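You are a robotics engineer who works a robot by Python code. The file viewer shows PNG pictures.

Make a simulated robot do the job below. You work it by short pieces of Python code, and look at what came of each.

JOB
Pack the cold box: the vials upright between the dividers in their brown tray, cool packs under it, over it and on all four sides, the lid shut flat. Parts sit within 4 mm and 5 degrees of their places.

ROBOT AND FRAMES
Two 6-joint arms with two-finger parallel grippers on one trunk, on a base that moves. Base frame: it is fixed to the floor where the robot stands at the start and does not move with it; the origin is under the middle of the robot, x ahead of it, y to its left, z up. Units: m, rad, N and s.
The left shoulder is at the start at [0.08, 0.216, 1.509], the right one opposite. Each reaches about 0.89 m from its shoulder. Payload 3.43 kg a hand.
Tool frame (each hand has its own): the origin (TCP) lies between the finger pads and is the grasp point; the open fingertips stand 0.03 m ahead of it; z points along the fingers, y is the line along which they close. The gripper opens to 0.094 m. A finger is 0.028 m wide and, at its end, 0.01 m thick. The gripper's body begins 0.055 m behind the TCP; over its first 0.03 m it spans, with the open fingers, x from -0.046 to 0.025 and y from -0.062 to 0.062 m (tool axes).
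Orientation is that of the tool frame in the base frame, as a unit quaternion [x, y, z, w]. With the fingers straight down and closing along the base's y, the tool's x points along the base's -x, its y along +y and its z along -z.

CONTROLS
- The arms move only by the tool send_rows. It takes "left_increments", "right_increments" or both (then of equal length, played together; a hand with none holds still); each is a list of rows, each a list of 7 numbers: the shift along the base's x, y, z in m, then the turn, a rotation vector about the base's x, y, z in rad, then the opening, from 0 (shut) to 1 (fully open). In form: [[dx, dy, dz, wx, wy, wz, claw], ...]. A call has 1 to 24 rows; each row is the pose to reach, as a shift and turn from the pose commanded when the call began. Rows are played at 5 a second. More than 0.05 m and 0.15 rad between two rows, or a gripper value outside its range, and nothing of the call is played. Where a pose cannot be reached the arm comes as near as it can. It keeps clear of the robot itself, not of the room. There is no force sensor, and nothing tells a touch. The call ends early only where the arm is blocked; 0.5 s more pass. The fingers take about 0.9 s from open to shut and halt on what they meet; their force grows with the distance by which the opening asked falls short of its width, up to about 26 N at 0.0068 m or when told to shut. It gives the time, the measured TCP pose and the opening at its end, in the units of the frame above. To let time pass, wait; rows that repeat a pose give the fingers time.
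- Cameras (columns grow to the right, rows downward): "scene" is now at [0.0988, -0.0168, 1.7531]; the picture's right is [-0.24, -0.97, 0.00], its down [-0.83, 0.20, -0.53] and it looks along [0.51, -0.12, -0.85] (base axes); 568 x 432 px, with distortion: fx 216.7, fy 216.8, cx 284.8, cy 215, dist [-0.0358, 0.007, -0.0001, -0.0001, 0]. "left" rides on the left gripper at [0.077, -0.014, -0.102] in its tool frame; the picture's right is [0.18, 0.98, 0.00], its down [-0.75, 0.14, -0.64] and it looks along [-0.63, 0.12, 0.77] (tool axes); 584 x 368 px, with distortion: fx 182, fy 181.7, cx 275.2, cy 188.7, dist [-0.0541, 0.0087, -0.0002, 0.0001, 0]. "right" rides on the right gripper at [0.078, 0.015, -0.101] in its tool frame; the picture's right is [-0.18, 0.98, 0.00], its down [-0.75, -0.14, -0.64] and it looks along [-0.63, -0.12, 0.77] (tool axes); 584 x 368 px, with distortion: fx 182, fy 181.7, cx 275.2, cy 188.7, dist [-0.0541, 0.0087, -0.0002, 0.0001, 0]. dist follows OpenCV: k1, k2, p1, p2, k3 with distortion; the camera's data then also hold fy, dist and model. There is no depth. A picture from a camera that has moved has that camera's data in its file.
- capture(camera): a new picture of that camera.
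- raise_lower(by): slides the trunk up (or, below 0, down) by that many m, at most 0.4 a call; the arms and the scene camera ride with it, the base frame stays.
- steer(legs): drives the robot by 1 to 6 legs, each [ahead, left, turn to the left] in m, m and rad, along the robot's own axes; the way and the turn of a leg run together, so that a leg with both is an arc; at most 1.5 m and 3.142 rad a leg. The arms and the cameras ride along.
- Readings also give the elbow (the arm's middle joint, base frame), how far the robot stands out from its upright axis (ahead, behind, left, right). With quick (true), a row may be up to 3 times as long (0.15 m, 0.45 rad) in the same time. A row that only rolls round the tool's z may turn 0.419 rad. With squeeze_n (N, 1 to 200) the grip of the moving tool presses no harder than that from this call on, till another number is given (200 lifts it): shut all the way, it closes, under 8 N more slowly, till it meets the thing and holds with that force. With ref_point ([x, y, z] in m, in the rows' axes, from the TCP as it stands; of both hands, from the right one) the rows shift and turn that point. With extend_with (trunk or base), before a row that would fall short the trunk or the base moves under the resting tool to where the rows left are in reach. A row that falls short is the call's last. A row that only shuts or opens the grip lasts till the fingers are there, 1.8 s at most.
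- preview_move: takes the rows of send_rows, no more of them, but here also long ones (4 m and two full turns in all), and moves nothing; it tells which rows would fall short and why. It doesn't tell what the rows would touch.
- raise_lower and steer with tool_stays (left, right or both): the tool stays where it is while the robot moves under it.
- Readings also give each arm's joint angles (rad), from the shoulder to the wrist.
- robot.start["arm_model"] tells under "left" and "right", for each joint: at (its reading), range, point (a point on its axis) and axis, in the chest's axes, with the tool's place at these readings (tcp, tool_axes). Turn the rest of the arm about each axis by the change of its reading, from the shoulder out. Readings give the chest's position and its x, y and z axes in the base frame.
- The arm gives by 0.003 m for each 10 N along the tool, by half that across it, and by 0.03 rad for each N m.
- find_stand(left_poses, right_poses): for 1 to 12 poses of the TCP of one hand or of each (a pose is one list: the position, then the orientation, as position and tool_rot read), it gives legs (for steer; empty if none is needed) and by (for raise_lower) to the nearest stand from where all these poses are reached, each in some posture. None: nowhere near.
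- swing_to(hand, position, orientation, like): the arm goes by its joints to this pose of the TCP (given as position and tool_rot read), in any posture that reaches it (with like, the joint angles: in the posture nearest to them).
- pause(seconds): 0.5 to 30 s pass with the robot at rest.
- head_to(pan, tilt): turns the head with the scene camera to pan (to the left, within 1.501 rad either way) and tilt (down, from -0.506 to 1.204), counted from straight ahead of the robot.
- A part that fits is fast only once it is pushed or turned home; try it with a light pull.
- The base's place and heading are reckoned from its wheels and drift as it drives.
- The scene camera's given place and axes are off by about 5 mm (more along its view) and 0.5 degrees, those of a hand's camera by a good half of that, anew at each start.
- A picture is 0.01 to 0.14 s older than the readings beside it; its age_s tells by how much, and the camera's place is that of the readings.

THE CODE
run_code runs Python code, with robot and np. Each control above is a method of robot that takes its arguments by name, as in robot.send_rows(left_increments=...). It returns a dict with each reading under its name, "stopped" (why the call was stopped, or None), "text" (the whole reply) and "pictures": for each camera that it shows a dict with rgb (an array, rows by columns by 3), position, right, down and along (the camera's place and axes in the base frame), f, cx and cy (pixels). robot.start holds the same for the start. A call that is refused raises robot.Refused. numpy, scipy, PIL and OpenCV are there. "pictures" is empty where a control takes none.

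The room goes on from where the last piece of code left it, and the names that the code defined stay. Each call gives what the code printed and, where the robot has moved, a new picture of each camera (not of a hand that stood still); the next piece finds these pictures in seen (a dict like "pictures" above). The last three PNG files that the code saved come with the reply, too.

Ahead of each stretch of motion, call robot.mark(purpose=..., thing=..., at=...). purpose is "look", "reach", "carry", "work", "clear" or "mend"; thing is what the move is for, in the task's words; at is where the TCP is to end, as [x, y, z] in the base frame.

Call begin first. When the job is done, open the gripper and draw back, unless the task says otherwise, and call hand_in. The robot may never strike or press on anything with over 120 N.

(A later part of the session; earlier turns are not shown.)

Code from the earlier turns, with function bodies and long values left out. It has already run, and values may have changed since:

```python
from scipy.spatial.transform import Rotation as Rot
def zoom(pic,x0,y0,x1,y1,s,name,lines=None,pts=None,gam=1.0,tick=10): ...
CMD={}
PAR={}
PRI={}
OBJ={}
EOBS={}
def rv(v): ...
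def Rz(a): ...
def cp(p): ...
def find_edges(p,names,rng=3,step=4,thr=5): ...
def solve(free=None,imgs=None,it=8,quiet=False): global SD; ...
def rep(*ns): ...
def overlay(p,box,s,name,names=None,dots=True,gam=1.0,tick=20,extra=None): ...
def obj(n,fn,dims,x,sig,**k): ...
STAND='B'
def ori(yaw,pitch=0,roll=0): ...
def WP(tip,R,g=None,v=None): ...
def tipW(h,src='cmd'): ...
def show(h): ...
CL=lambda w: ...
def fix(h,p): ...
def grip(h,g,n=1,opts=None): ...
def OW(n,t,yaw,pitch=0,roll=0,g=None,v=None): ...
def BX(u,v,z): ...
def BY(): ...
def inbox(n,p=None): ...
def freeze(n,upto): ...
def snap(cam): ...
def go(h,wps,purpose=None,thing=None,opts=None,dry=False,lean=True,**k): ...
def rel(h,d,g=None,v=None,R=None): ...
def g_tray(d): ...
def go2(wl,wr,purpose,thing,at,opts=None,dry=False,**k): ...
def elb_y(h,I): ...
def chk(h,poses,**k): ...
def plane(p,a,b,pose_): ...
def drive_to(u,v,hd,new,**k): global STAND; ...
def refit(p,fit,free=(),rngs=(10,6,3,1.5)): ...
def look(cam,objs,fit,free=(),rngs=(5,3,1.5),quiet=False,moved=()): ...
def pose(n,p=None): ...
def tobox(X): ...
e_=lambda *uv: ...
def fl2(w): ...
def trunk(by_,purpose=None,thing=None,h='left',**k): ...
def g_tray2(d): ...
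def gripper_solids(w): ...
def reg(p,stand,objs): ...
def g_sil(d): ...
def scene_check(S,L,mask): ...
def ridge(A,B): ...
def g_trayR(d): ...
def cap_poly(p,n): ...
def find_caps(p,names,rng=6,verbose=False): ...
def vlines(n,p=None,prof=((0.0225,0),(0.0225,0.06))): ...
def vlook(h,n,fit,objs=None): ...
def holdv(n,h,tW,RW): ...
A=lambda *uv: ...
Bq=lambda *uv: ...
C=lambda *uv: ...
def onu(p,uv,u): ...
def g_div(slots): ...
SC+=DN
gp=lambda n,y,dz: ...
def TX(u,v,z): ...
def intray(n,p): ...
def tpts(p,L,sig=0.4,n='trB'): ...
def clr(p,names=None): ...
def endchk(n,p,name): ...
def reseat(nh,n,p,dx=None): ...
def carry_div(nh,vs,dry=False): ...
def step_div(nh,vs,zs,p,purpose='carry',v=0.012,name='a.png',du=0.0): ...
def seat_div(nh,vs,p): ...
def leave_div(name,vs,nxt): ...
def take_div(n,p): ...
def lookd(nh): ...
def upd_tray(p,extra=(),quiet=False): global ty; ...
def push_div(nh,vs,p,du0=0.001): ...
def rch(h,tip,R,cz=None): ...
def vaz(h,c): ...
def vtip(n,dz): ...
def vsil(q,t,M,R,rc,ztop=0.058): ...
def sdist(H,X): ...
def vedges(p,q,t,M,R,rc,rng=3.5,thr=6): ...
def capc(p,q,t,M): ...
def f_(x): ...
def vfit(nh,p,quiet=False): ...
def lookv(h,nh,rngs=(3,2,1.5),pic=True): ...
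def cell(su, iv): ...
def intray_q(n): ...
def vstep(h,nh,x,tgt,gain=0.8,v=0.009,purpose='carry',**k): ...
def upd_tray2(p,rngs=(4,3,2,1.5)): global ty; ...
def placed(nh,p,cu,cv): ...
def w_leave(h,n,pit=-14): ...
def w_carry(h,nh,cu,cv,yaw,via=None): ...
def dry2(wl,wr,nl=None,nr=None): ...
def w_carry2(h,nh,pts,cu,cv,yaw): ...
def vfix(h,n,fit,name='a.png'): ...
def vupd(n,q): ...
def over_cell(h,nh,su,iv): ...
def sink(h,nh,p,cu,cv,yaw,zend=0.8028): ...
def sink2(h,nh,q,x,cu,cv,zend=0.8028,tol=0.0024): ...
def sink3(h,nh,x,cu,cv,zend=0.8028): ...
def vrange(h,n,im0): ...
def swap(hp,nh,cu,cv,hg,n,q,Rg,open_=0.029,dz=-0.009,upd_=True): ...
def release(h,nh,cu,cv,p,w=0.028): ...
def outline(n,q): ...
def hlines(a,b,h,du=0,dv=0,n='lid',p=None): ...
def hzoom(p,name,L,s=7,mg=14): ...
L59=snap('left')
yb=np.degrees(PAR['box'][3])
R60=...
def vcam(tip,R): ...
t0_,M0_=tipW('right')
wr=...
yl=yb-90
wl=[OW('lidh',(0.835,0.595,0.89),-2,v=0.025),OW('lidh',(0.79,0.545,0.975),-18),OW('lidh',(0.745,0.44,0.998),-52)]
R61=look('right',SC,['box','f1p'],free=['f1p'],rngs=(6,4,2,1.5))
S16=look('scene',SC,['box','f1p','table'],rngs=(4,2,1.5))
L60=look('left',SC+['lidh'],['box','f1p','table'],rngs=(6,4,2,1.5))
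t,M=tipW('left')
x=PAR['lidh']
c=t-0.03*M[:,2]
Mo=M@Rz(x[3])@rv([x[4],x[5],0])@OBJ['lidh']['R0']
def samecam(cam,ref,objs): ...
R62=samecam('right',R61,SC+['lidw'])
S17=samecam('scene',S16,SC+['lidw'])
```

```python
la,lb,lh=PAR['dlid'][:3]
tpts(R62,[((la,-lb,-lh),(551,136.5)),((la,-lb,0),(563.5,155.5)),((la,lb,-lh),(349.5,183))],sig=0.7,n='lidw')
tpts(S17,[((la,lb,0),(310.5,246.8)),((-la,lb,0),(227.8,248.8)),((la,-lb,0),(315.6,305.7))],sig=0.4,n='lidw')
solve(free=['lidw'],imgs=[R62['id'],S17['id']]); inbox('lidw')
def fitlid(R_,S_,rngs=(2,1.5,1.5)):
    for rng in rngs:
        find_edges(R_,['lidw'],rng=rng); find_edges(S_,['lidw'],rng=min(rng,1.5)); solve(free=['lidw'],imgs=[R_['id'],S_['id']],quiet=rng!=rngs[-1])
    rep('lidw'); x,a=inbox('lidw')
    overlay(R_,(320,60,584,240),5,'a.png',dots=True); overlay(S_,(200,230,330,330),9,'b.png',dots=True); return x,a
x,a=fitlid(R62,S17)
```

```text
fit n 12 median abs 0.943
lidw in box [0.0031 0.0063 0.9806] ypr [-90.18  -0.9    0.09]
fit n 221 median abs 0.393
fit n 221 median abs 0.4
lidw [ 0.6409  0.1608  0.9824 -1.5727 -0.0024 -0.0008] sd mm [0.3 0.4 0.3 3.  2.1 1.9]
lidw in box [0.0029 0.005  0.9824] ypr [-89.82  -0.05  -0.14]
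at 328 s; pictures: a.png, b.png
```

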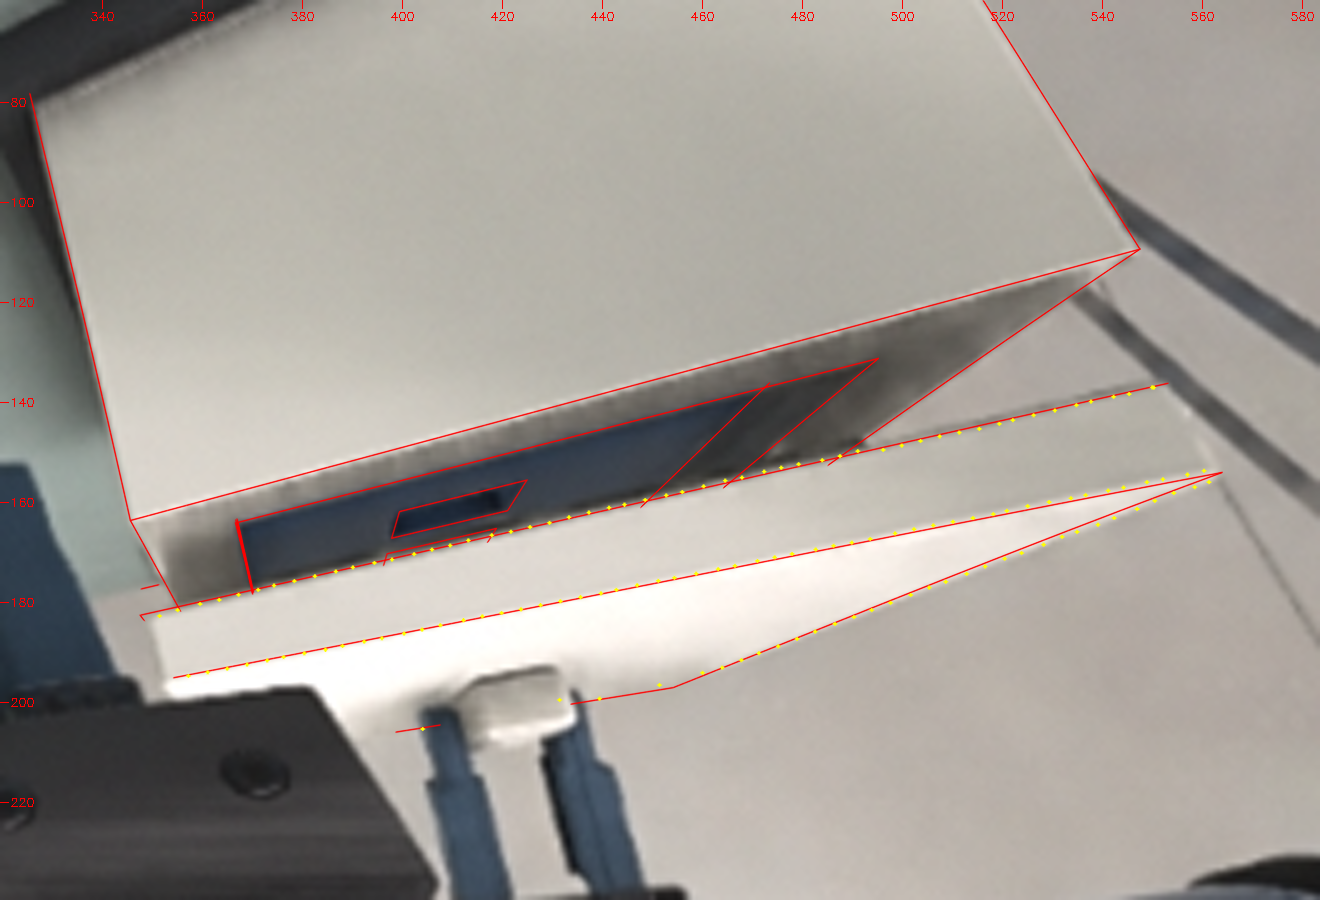

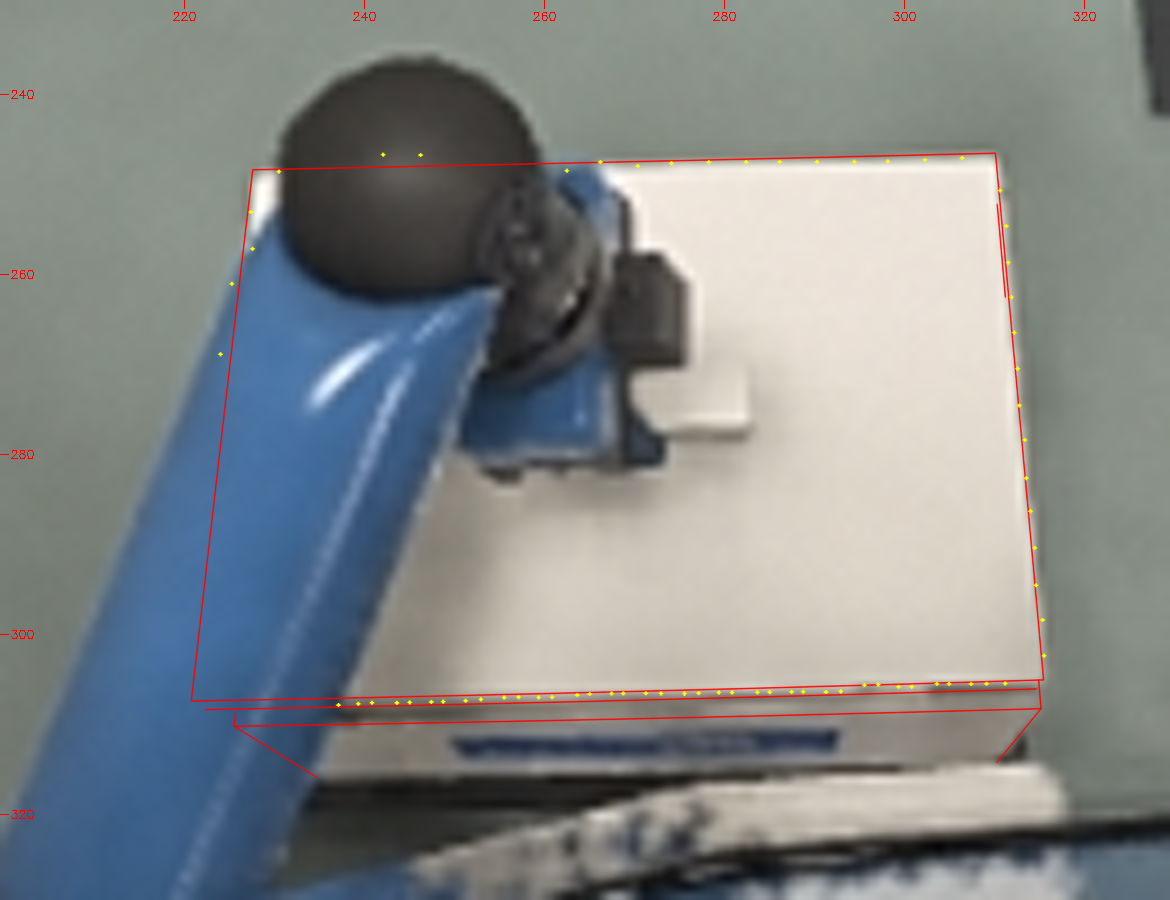

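```python
def lidlines(n='lidw'):
    t,M=pose(n); C_=lambda x,y,z:t+M@np.array([x,y,z]); L=[]
    for z in (0,-lh): L+=[(C_(la,-lb,z),C_(la,lb,z))]
    L+=[(C_(la,s*lb,0),C_(la,s*lb,-lh)) for s in(-1,1)]+[(C_(la,-lb,0),C_(-la,-lb,0)),(C_(la,lb,0),C_(-la,lb,0))]
    L+=[(BX(s*0.1041,-0.156,0.85),BX(s*0.1041,-0.156,0.9341)) for s in(-1,1)]+[(BX(-0.1041,-0.156,0.9341),BX(0.1041,-0.156,0.9341))]
    return L
zoom(R62,330,150,380,205,16,'a.png',gam=2.0); zoom(R62,520,95,580,170,13,'b.png',gam=2.5); zoom(cp(R62),330,150,380,205,16,'c.png',gam=2.0,lines=lidlines())
```

```text
at 328 s; pictures: a.png, b.png, c.png
```

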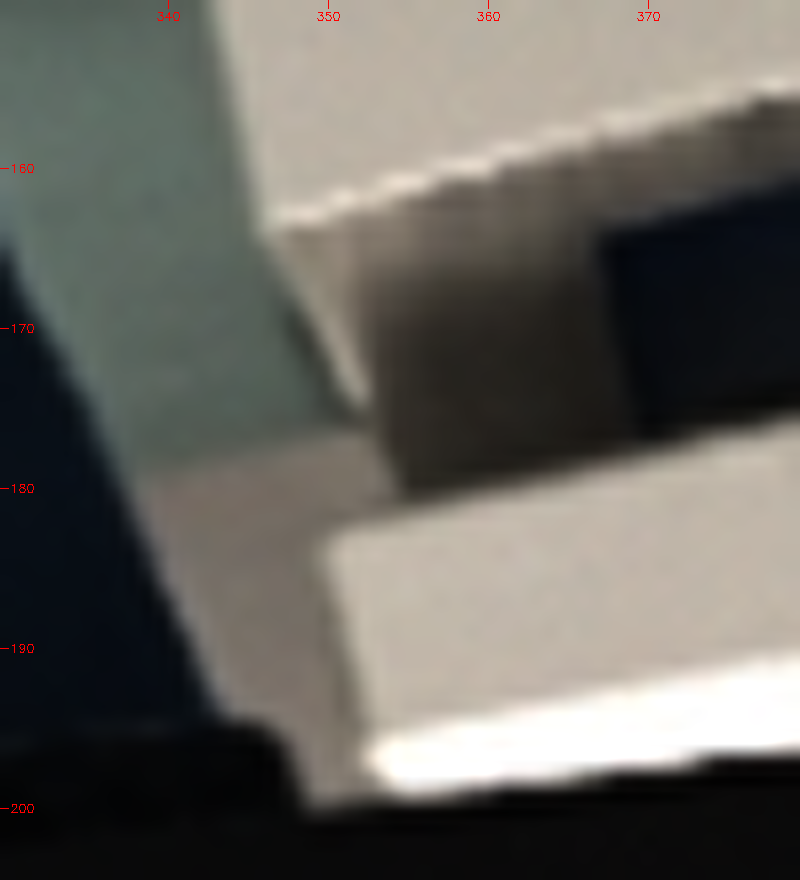

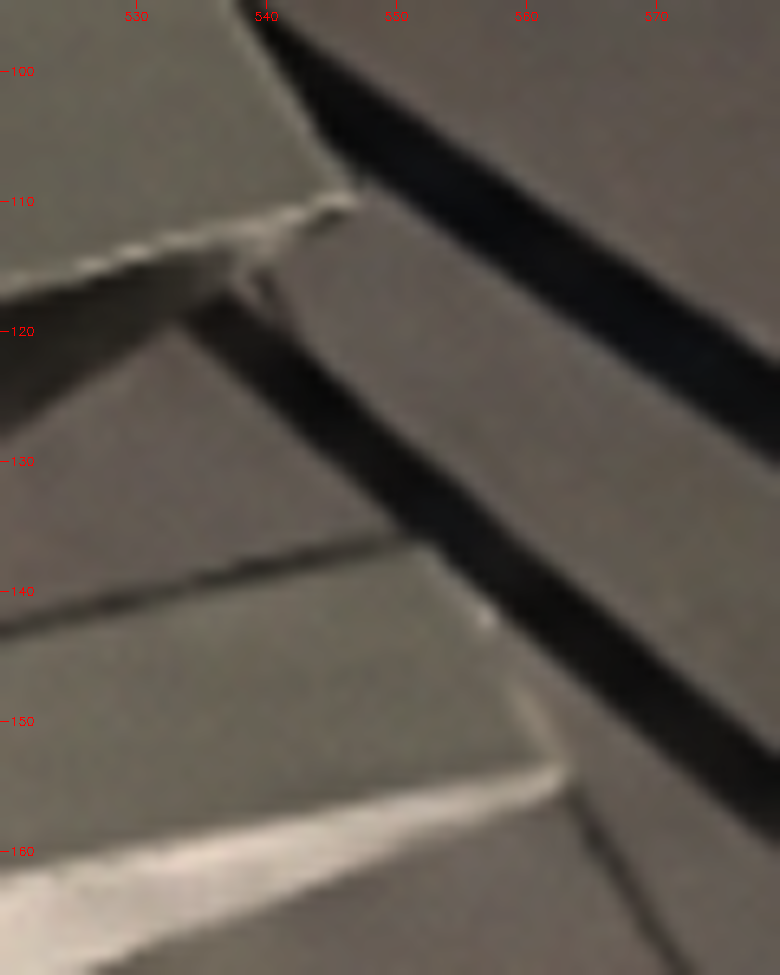

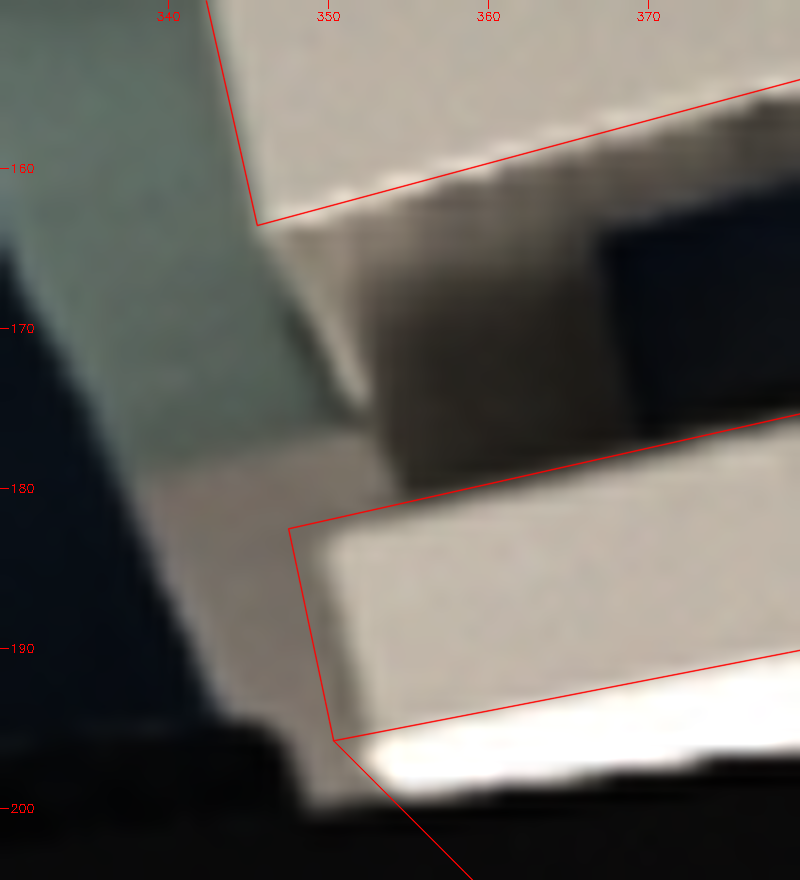

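```python
PAR['dlid'][:2]=[0.156,0.1041]; la,lb,lh=PAR['dlid'][:3]
tpts(R62,[((la,-lb,-lh),(552,136.0)),((la,-lb,0),(563.6,154.3)),((la,lb,-lh),(349.5,182.5)),((la,lb,0),(352.1,195.7))],sig=0.12,n='lidw')
tpts(S17,[],n='lidw')
EOBS[(S17['id'],'lidw')]; print(type(EOBS[(S17['id'],'lidw')]))
x,a=fitlid(R62,S17)
zoom(cp(R62),330,100,580,210,5,'c.png',gam=2.0,lines=lidlines())
```

```text
<class 'dict'>
fit n 218 median abs 0.365
fit n 215 median abs 0.376
lidw [ 0.6405  0.1628  0.9829 -1.5837  0.0033  0.0042] sd mm [0.4 0.3 0.3 2.7 1.  2.1]
lidw in box [0.0025 0.0071 0.9829] ypr [-90.45   0.24   0.19]
at 328 s; pictures: a.png, b.png, c.png
```

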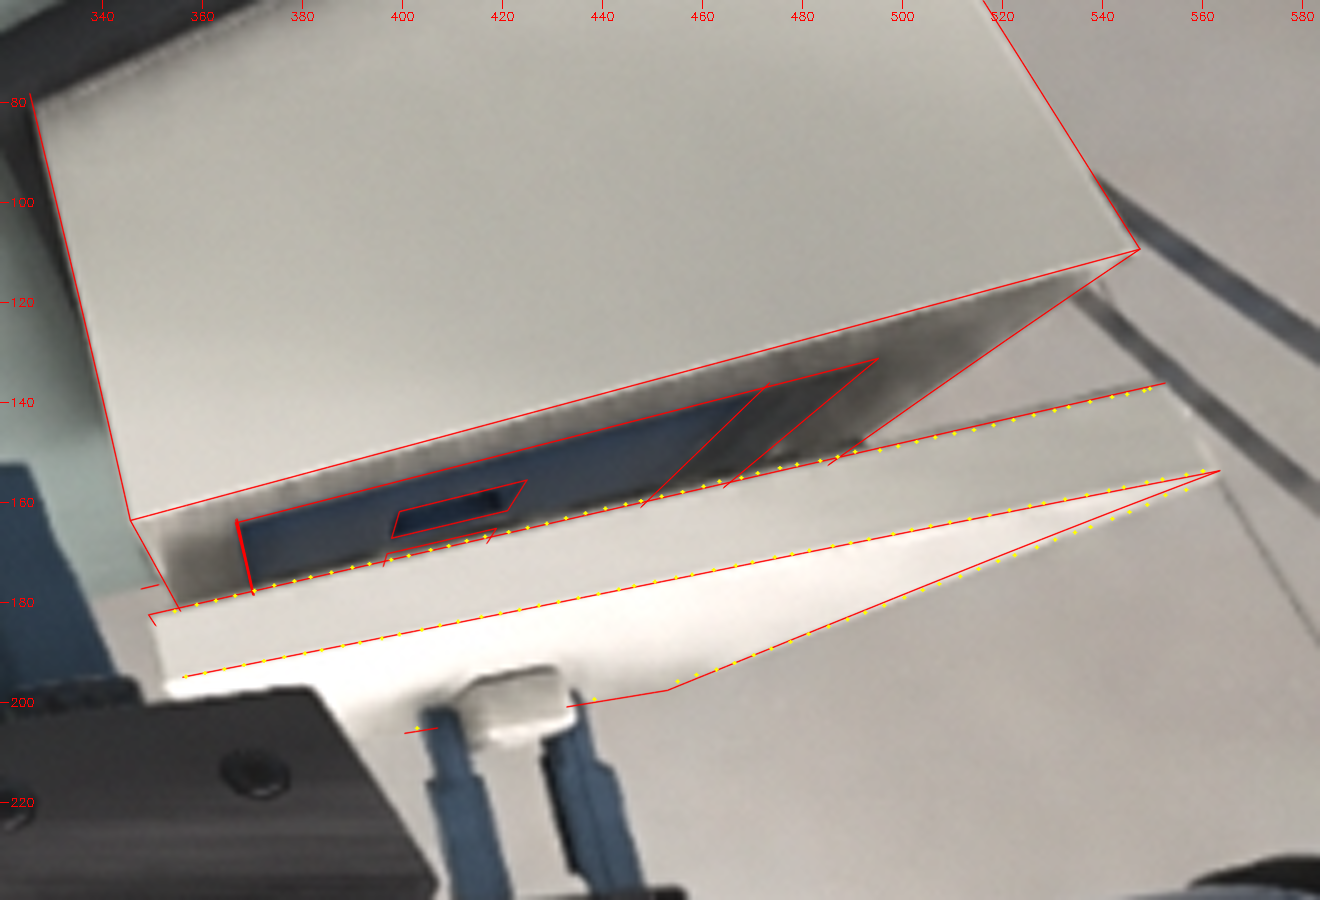

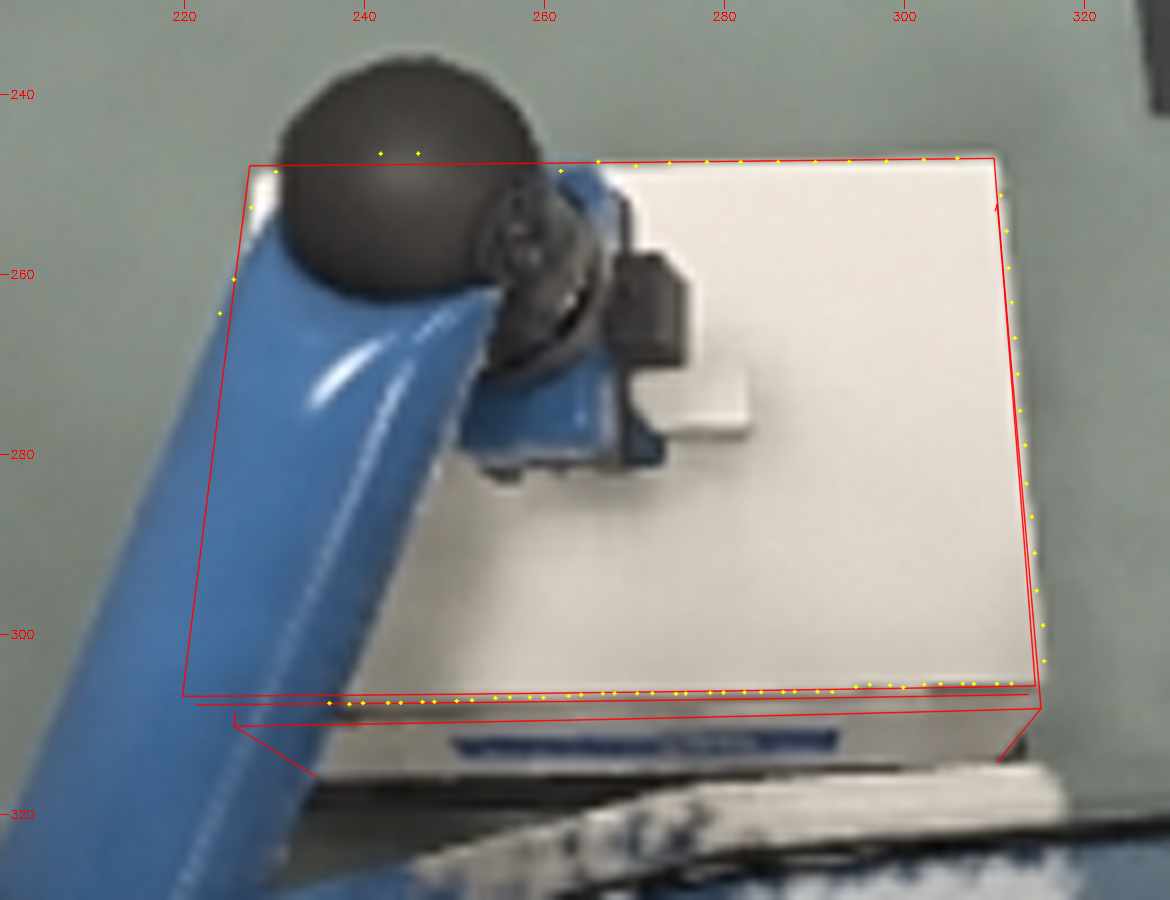

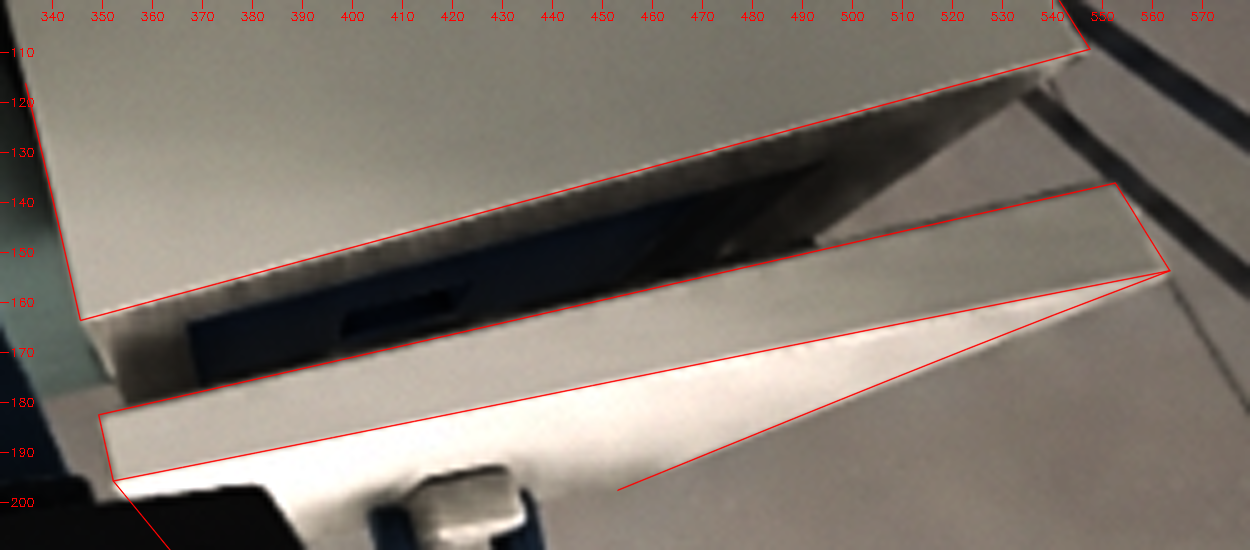

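```python
d_=Rz(PAR['box'][3])@np.array([-0.0018,-0.0055,0.9715-0.9826])
go('left',[rel('left',d_,v=0.005)],'carry','lid')
def lidlook(pred):
    R_=samecam('right',R61,SC+['lidw']); S_=samecam('scene',S16,SC+['lidw']); freeze('lidw',R_['id'])
    PAR['lidw'][:]=np.r_[BX(*pred),np.radians(yl),0,0]; PRI['lidw']=(PAR['lidw'].copy(),np.array([.003,.003,.003,.01,.01,.01]))
    refit(R_,['box'],rngs=(1.5,)); print(PAR['im%d'%R_['id']]-PAR['im%d'%R61['id']])
    find_edges(S16,['table'],rng=1.5); find_edges(S_,['table'],rng=1.5)
    return R_,S_
R63,S18=lidlook((0,0,0.9715))
zoom(cp(R63),330,150,380,205,16,'a.png',gam=2.0,lines=lidlines()); zoom(cp(R63),520,95,580,170,13,'b.png',gam=2.5,lines=lidlines()); overlay(S18,(200,230,330,330),9,'c.png',dots=False)
```

```text
chk left n 4 reach 0.254 bend 1.834 roll -1.08 -1.07 elbow z 1.143 elbow y 0.214
PREVIEW every row is in reach
left tip [0.6367 0.1491 0.9842] ypr [-90.18 -12.32   0.57] w 0.0271 | err mm,mrad [ 1.  -2.3  2.  -0.6 -6.2  1.6] | q [-0.665, -0.099, 0.0, 2.007, 0.195, -1.801, -1.066] chest 1.5073 t 329.3
fit n 149 median abs 0.253
[ 0.0006  0.0005  0.0002  0.0022 -0.001  -0.0018]
at 329 s; pictures: scene, left, a.png, b.png, c.png
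```

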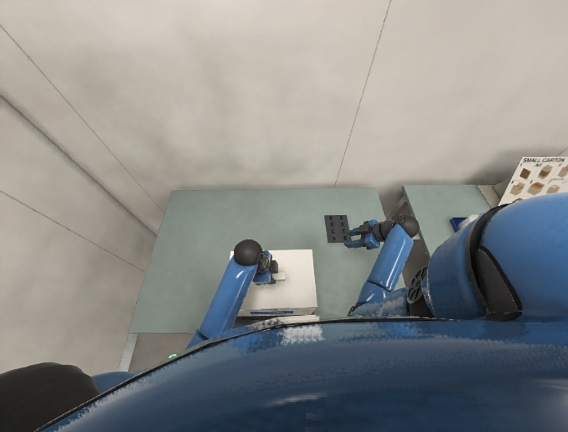

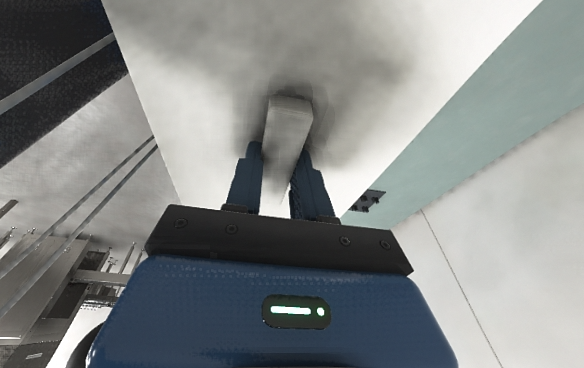

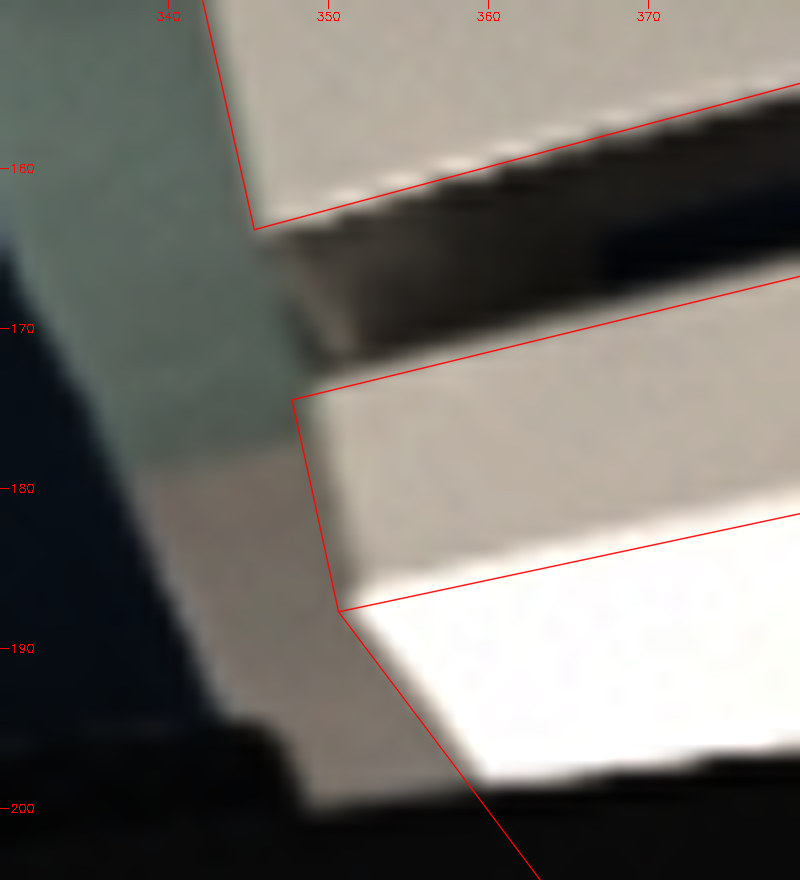

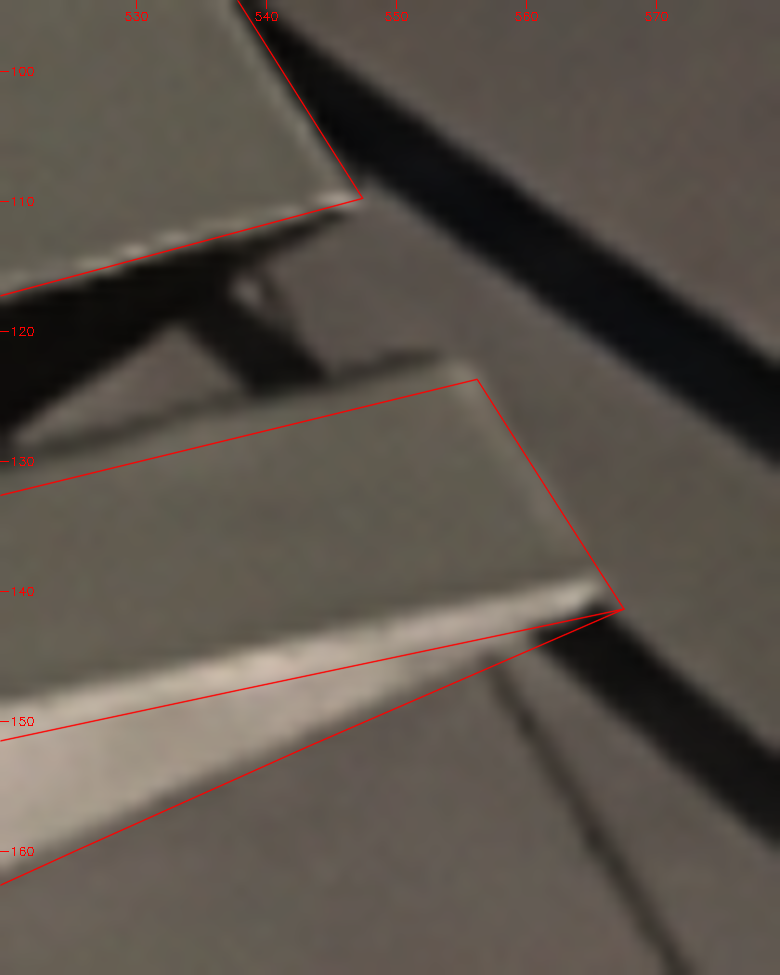

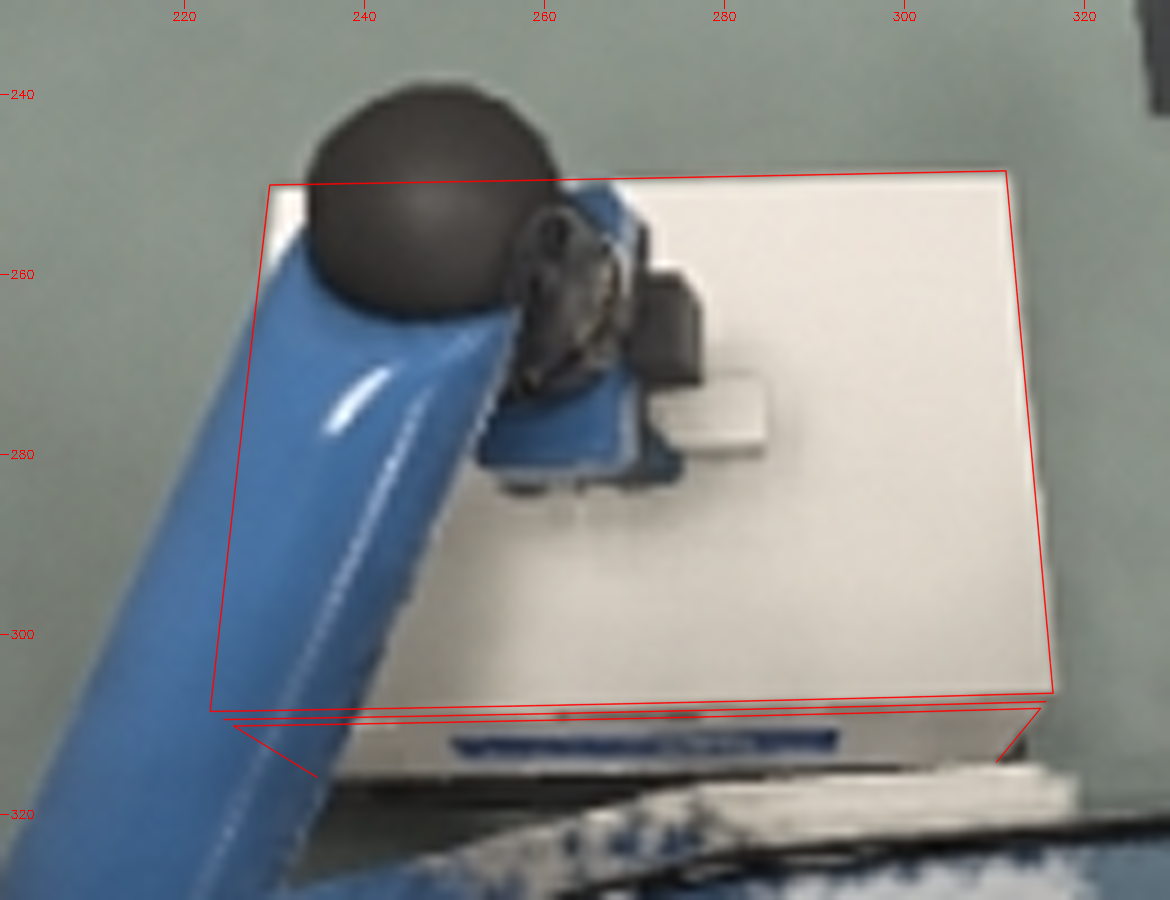

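```python
go('left',[rel('left',(0.0007,-0.0002,-0.006),v=0.002)],'work','lid')
def lidcheck(z):
    R_,S_=lidlook((0,0,z)); L_=snap('left'); reg(L_,STAND,SC+['lidh']); keep=PAR['lidh'].copy(); PRI['lidh']=(keep.copy(),np.array([.0005,.0005,.002,.005,.01,.02]))
    for rng in (3,1.5): find_edges(L_,['lidh'],rng=rng); solve(free=['lidh'],imgs=[L_['id']],quiet=True)
    print('lid in hand',np.round(PAR['lidh'],4)); PAR['lidh'][:]=keep
    zoom(cp(R_),330,150,380,205,16,'a.png',gam=2.0,lines=lidlines()); zoom(cp(R_),520,95,580,170,13,'b.png',gam=2.5,lines=lidlines()); overlay(S_,(200,230,330,330),9,'c.png',dots=False); return R_,S_,L_
R64,S19,L61=lidcheck(0.9633)
```

```text
chk left n 5 reach 0.249 bend 1.8 roll -1.08 -1.08 elbow z 1.143 elbow y 0.216
PREVIEW every row is in reach
left tip [0.6368 0.1494 0.9784] ypr [-90.16 -12.34   0.41] w 0.0271 | err mm,mrad [ 0.4 -1.8  2.2 -1.  -3.4  1.3] | q [-0.66, -0.103, 0.0, 1.991, 0.195, -1.784, -1.075] chest 1.5073 t 330.5
fit n 143 median abs 0.253
[ 0.0006  0.0003  0.0001  0.0029 -0.0016 -0.0008]
lid in hand [ 0.0015  0.0004  0.0421 -0.0006  0.0032  0.0063]
at 331 s; pictures: scene, left, a.png, b.png, c.png
```

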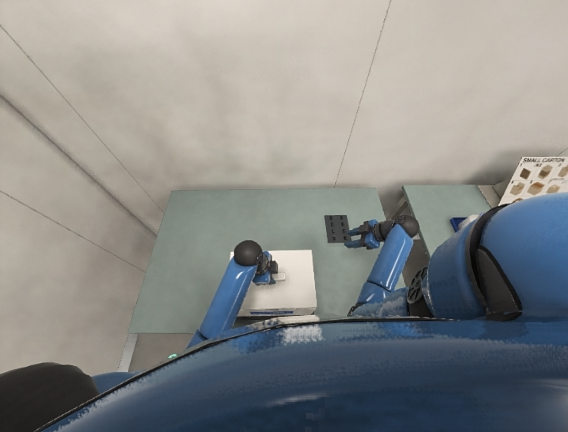

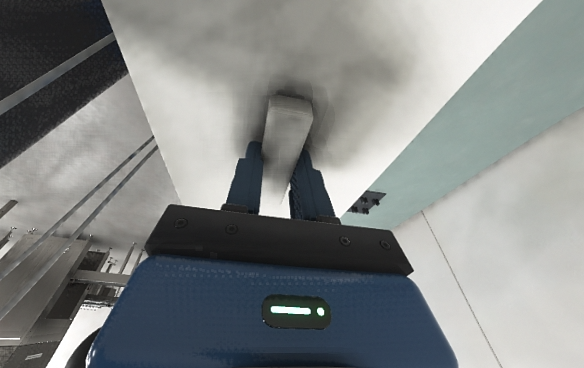

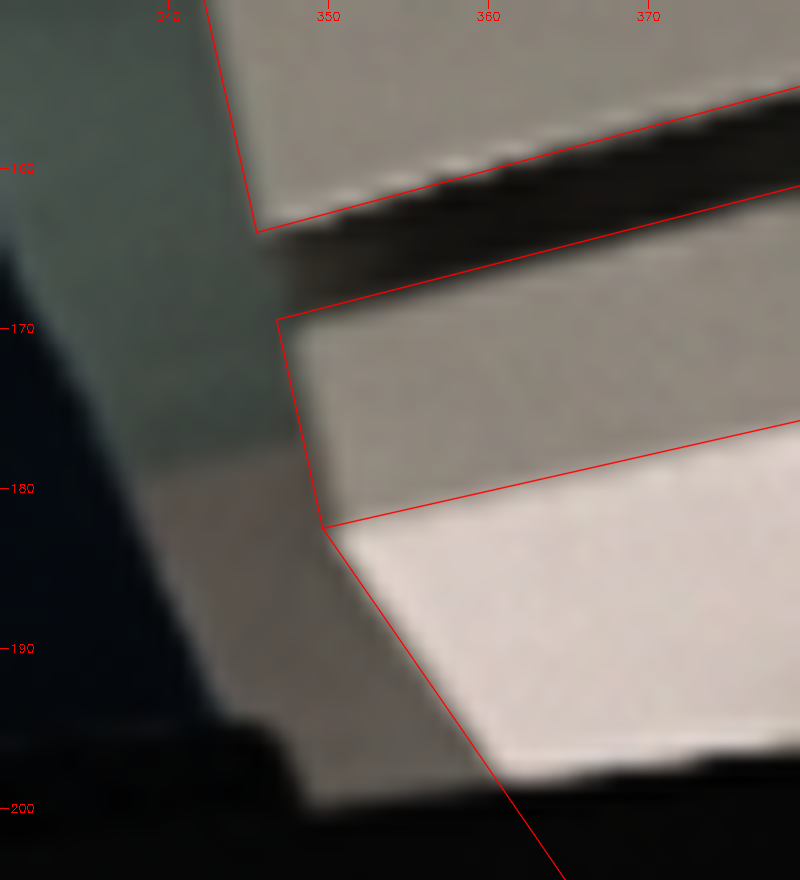

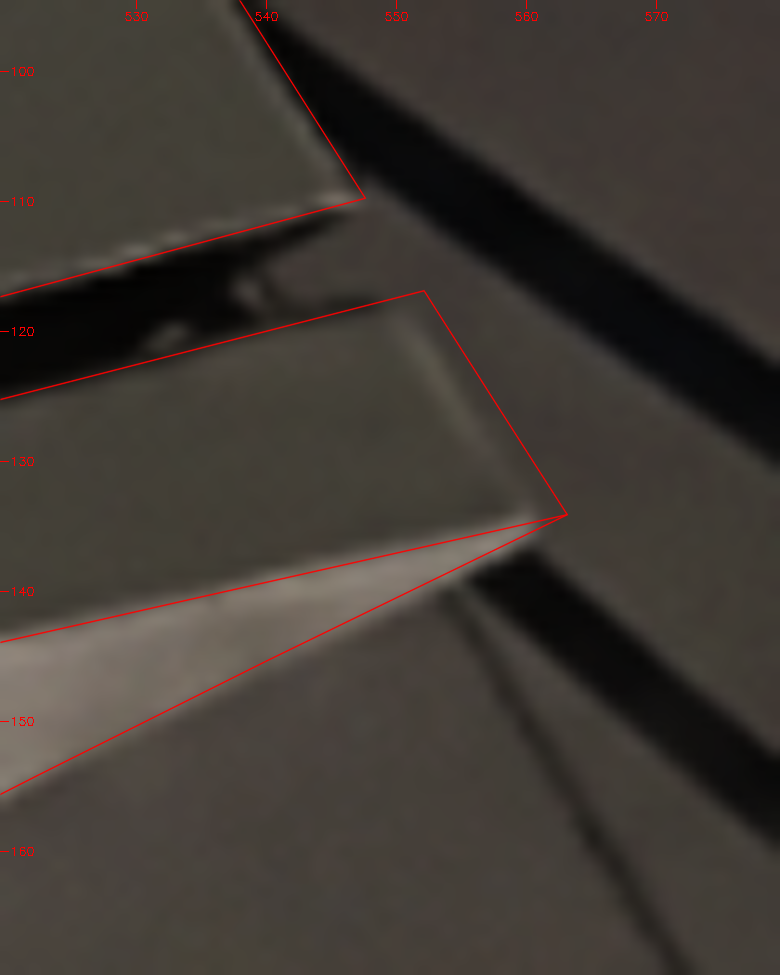

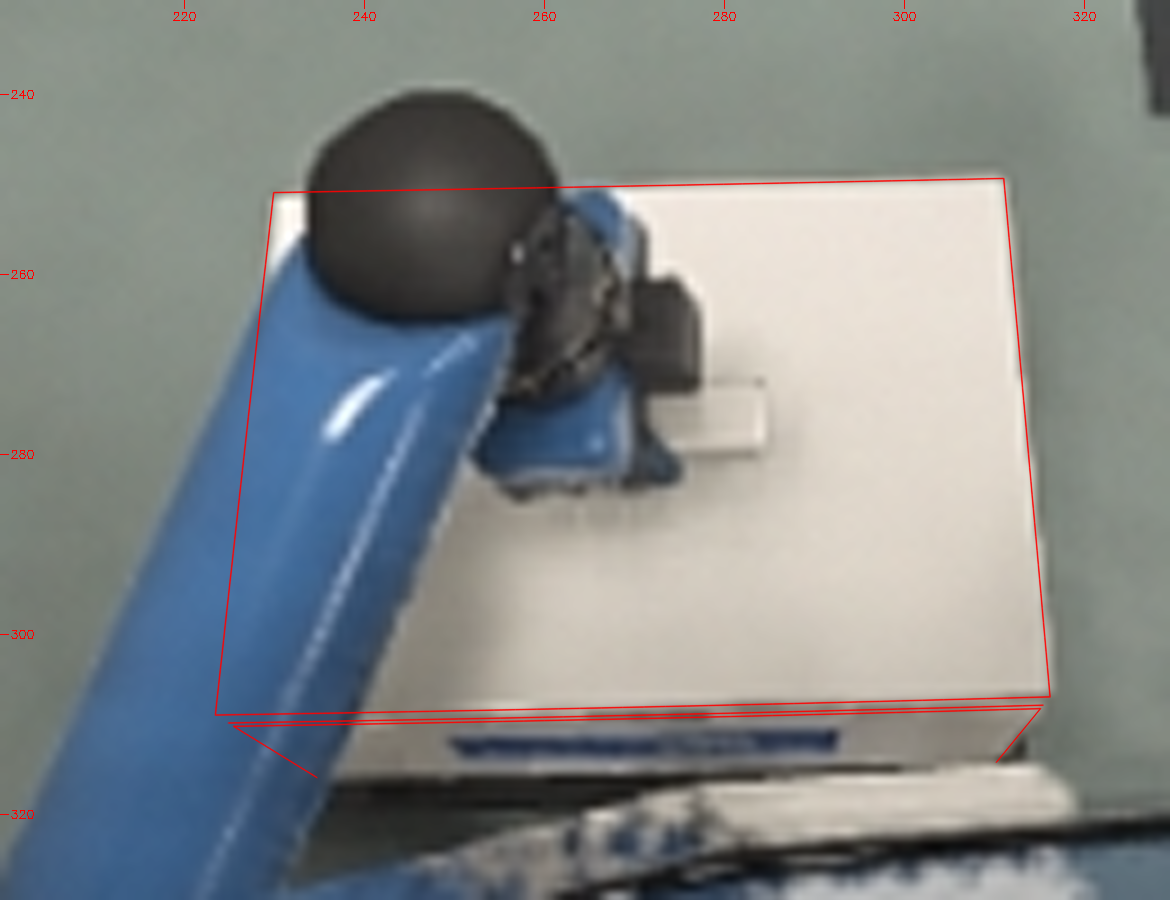

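```python
show('left')
print(tipW('left'), tipW('right'))
```

```text
left tip [0.6368 0.1494 0.9784] ypr [-90.16 -12.34   0.41] w 0.0271 | err mm,mrad [ 0.4 -1.8  2.2 -1.  -3.4  1.3] | q [-0.66, -0.103, 0.0, 1.991, 0.195, -1.784, -1.075] chest 1.5073 t 330.5
(array([0.6364, 0.1512, 0.9762]), array([[ 0.0034,  1.    ,  0.0029],
       [ 0.9771, -0.0027, -0.2128],
       [-0.2128,  0.0036, -0.9771]])) (array([ 0.78, -0.15,  0.97]), array([[-0.3069, -0.9272,  0.2149],
       [-0.7595,  0.3746,  0.5318],
       [-0.5736, -0.    , -0.8192]]))
at 331 s; pictures: none, as the robot has not moved
```

```python
r=go('left',[rel('left',(0,0,-0.012),v=0.003)],'work','lid')
print(r.get('stopped') if isinstance(r,dict) else r)
show('left')
R_,S_,L_=lidcheck(0.9545)
```

```text
chk left n 6 reach 0.24 bend 1.78 roll -1.09 -1.08 elbow z 1.143 elbow y 0.215
PREVIEW every row is in reach
left tip [0.6394 0.149  0.9704] ypr [-90.31 -12.12   0.31] w 0.0271 | err mm,mrad [ 3.  -2.1  6.2  3.  -1.6 -1.7] | q [-0.663, -0.101, 0.0, 1.967, 0.194, -1.765, -1.079] chest 1.5092 t 331.8
None
left tip [0.6394 0.149  0.9704] ypr [-90.31 -12.12   0.31] w 0.0271 | err mm,mrad [ 3.  -2.1  6.2  3.  -1.6 -1.7] | q [-0.663, -0.101, 0.0, 1.967, 0.194, -1.765, -1.079] chest 1.5092 t 331.8
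fit n 106 median abs 0.143
[ 0.0013  0.0008  0.0003  0.0027 -0.001  -0.0032]
lid in hand [ 0.0015  0.0003  0.0421 -0.0009  0.0044  0.0077]
at 332 s; pictures: scene, left, a.png, b.png, c.png
```

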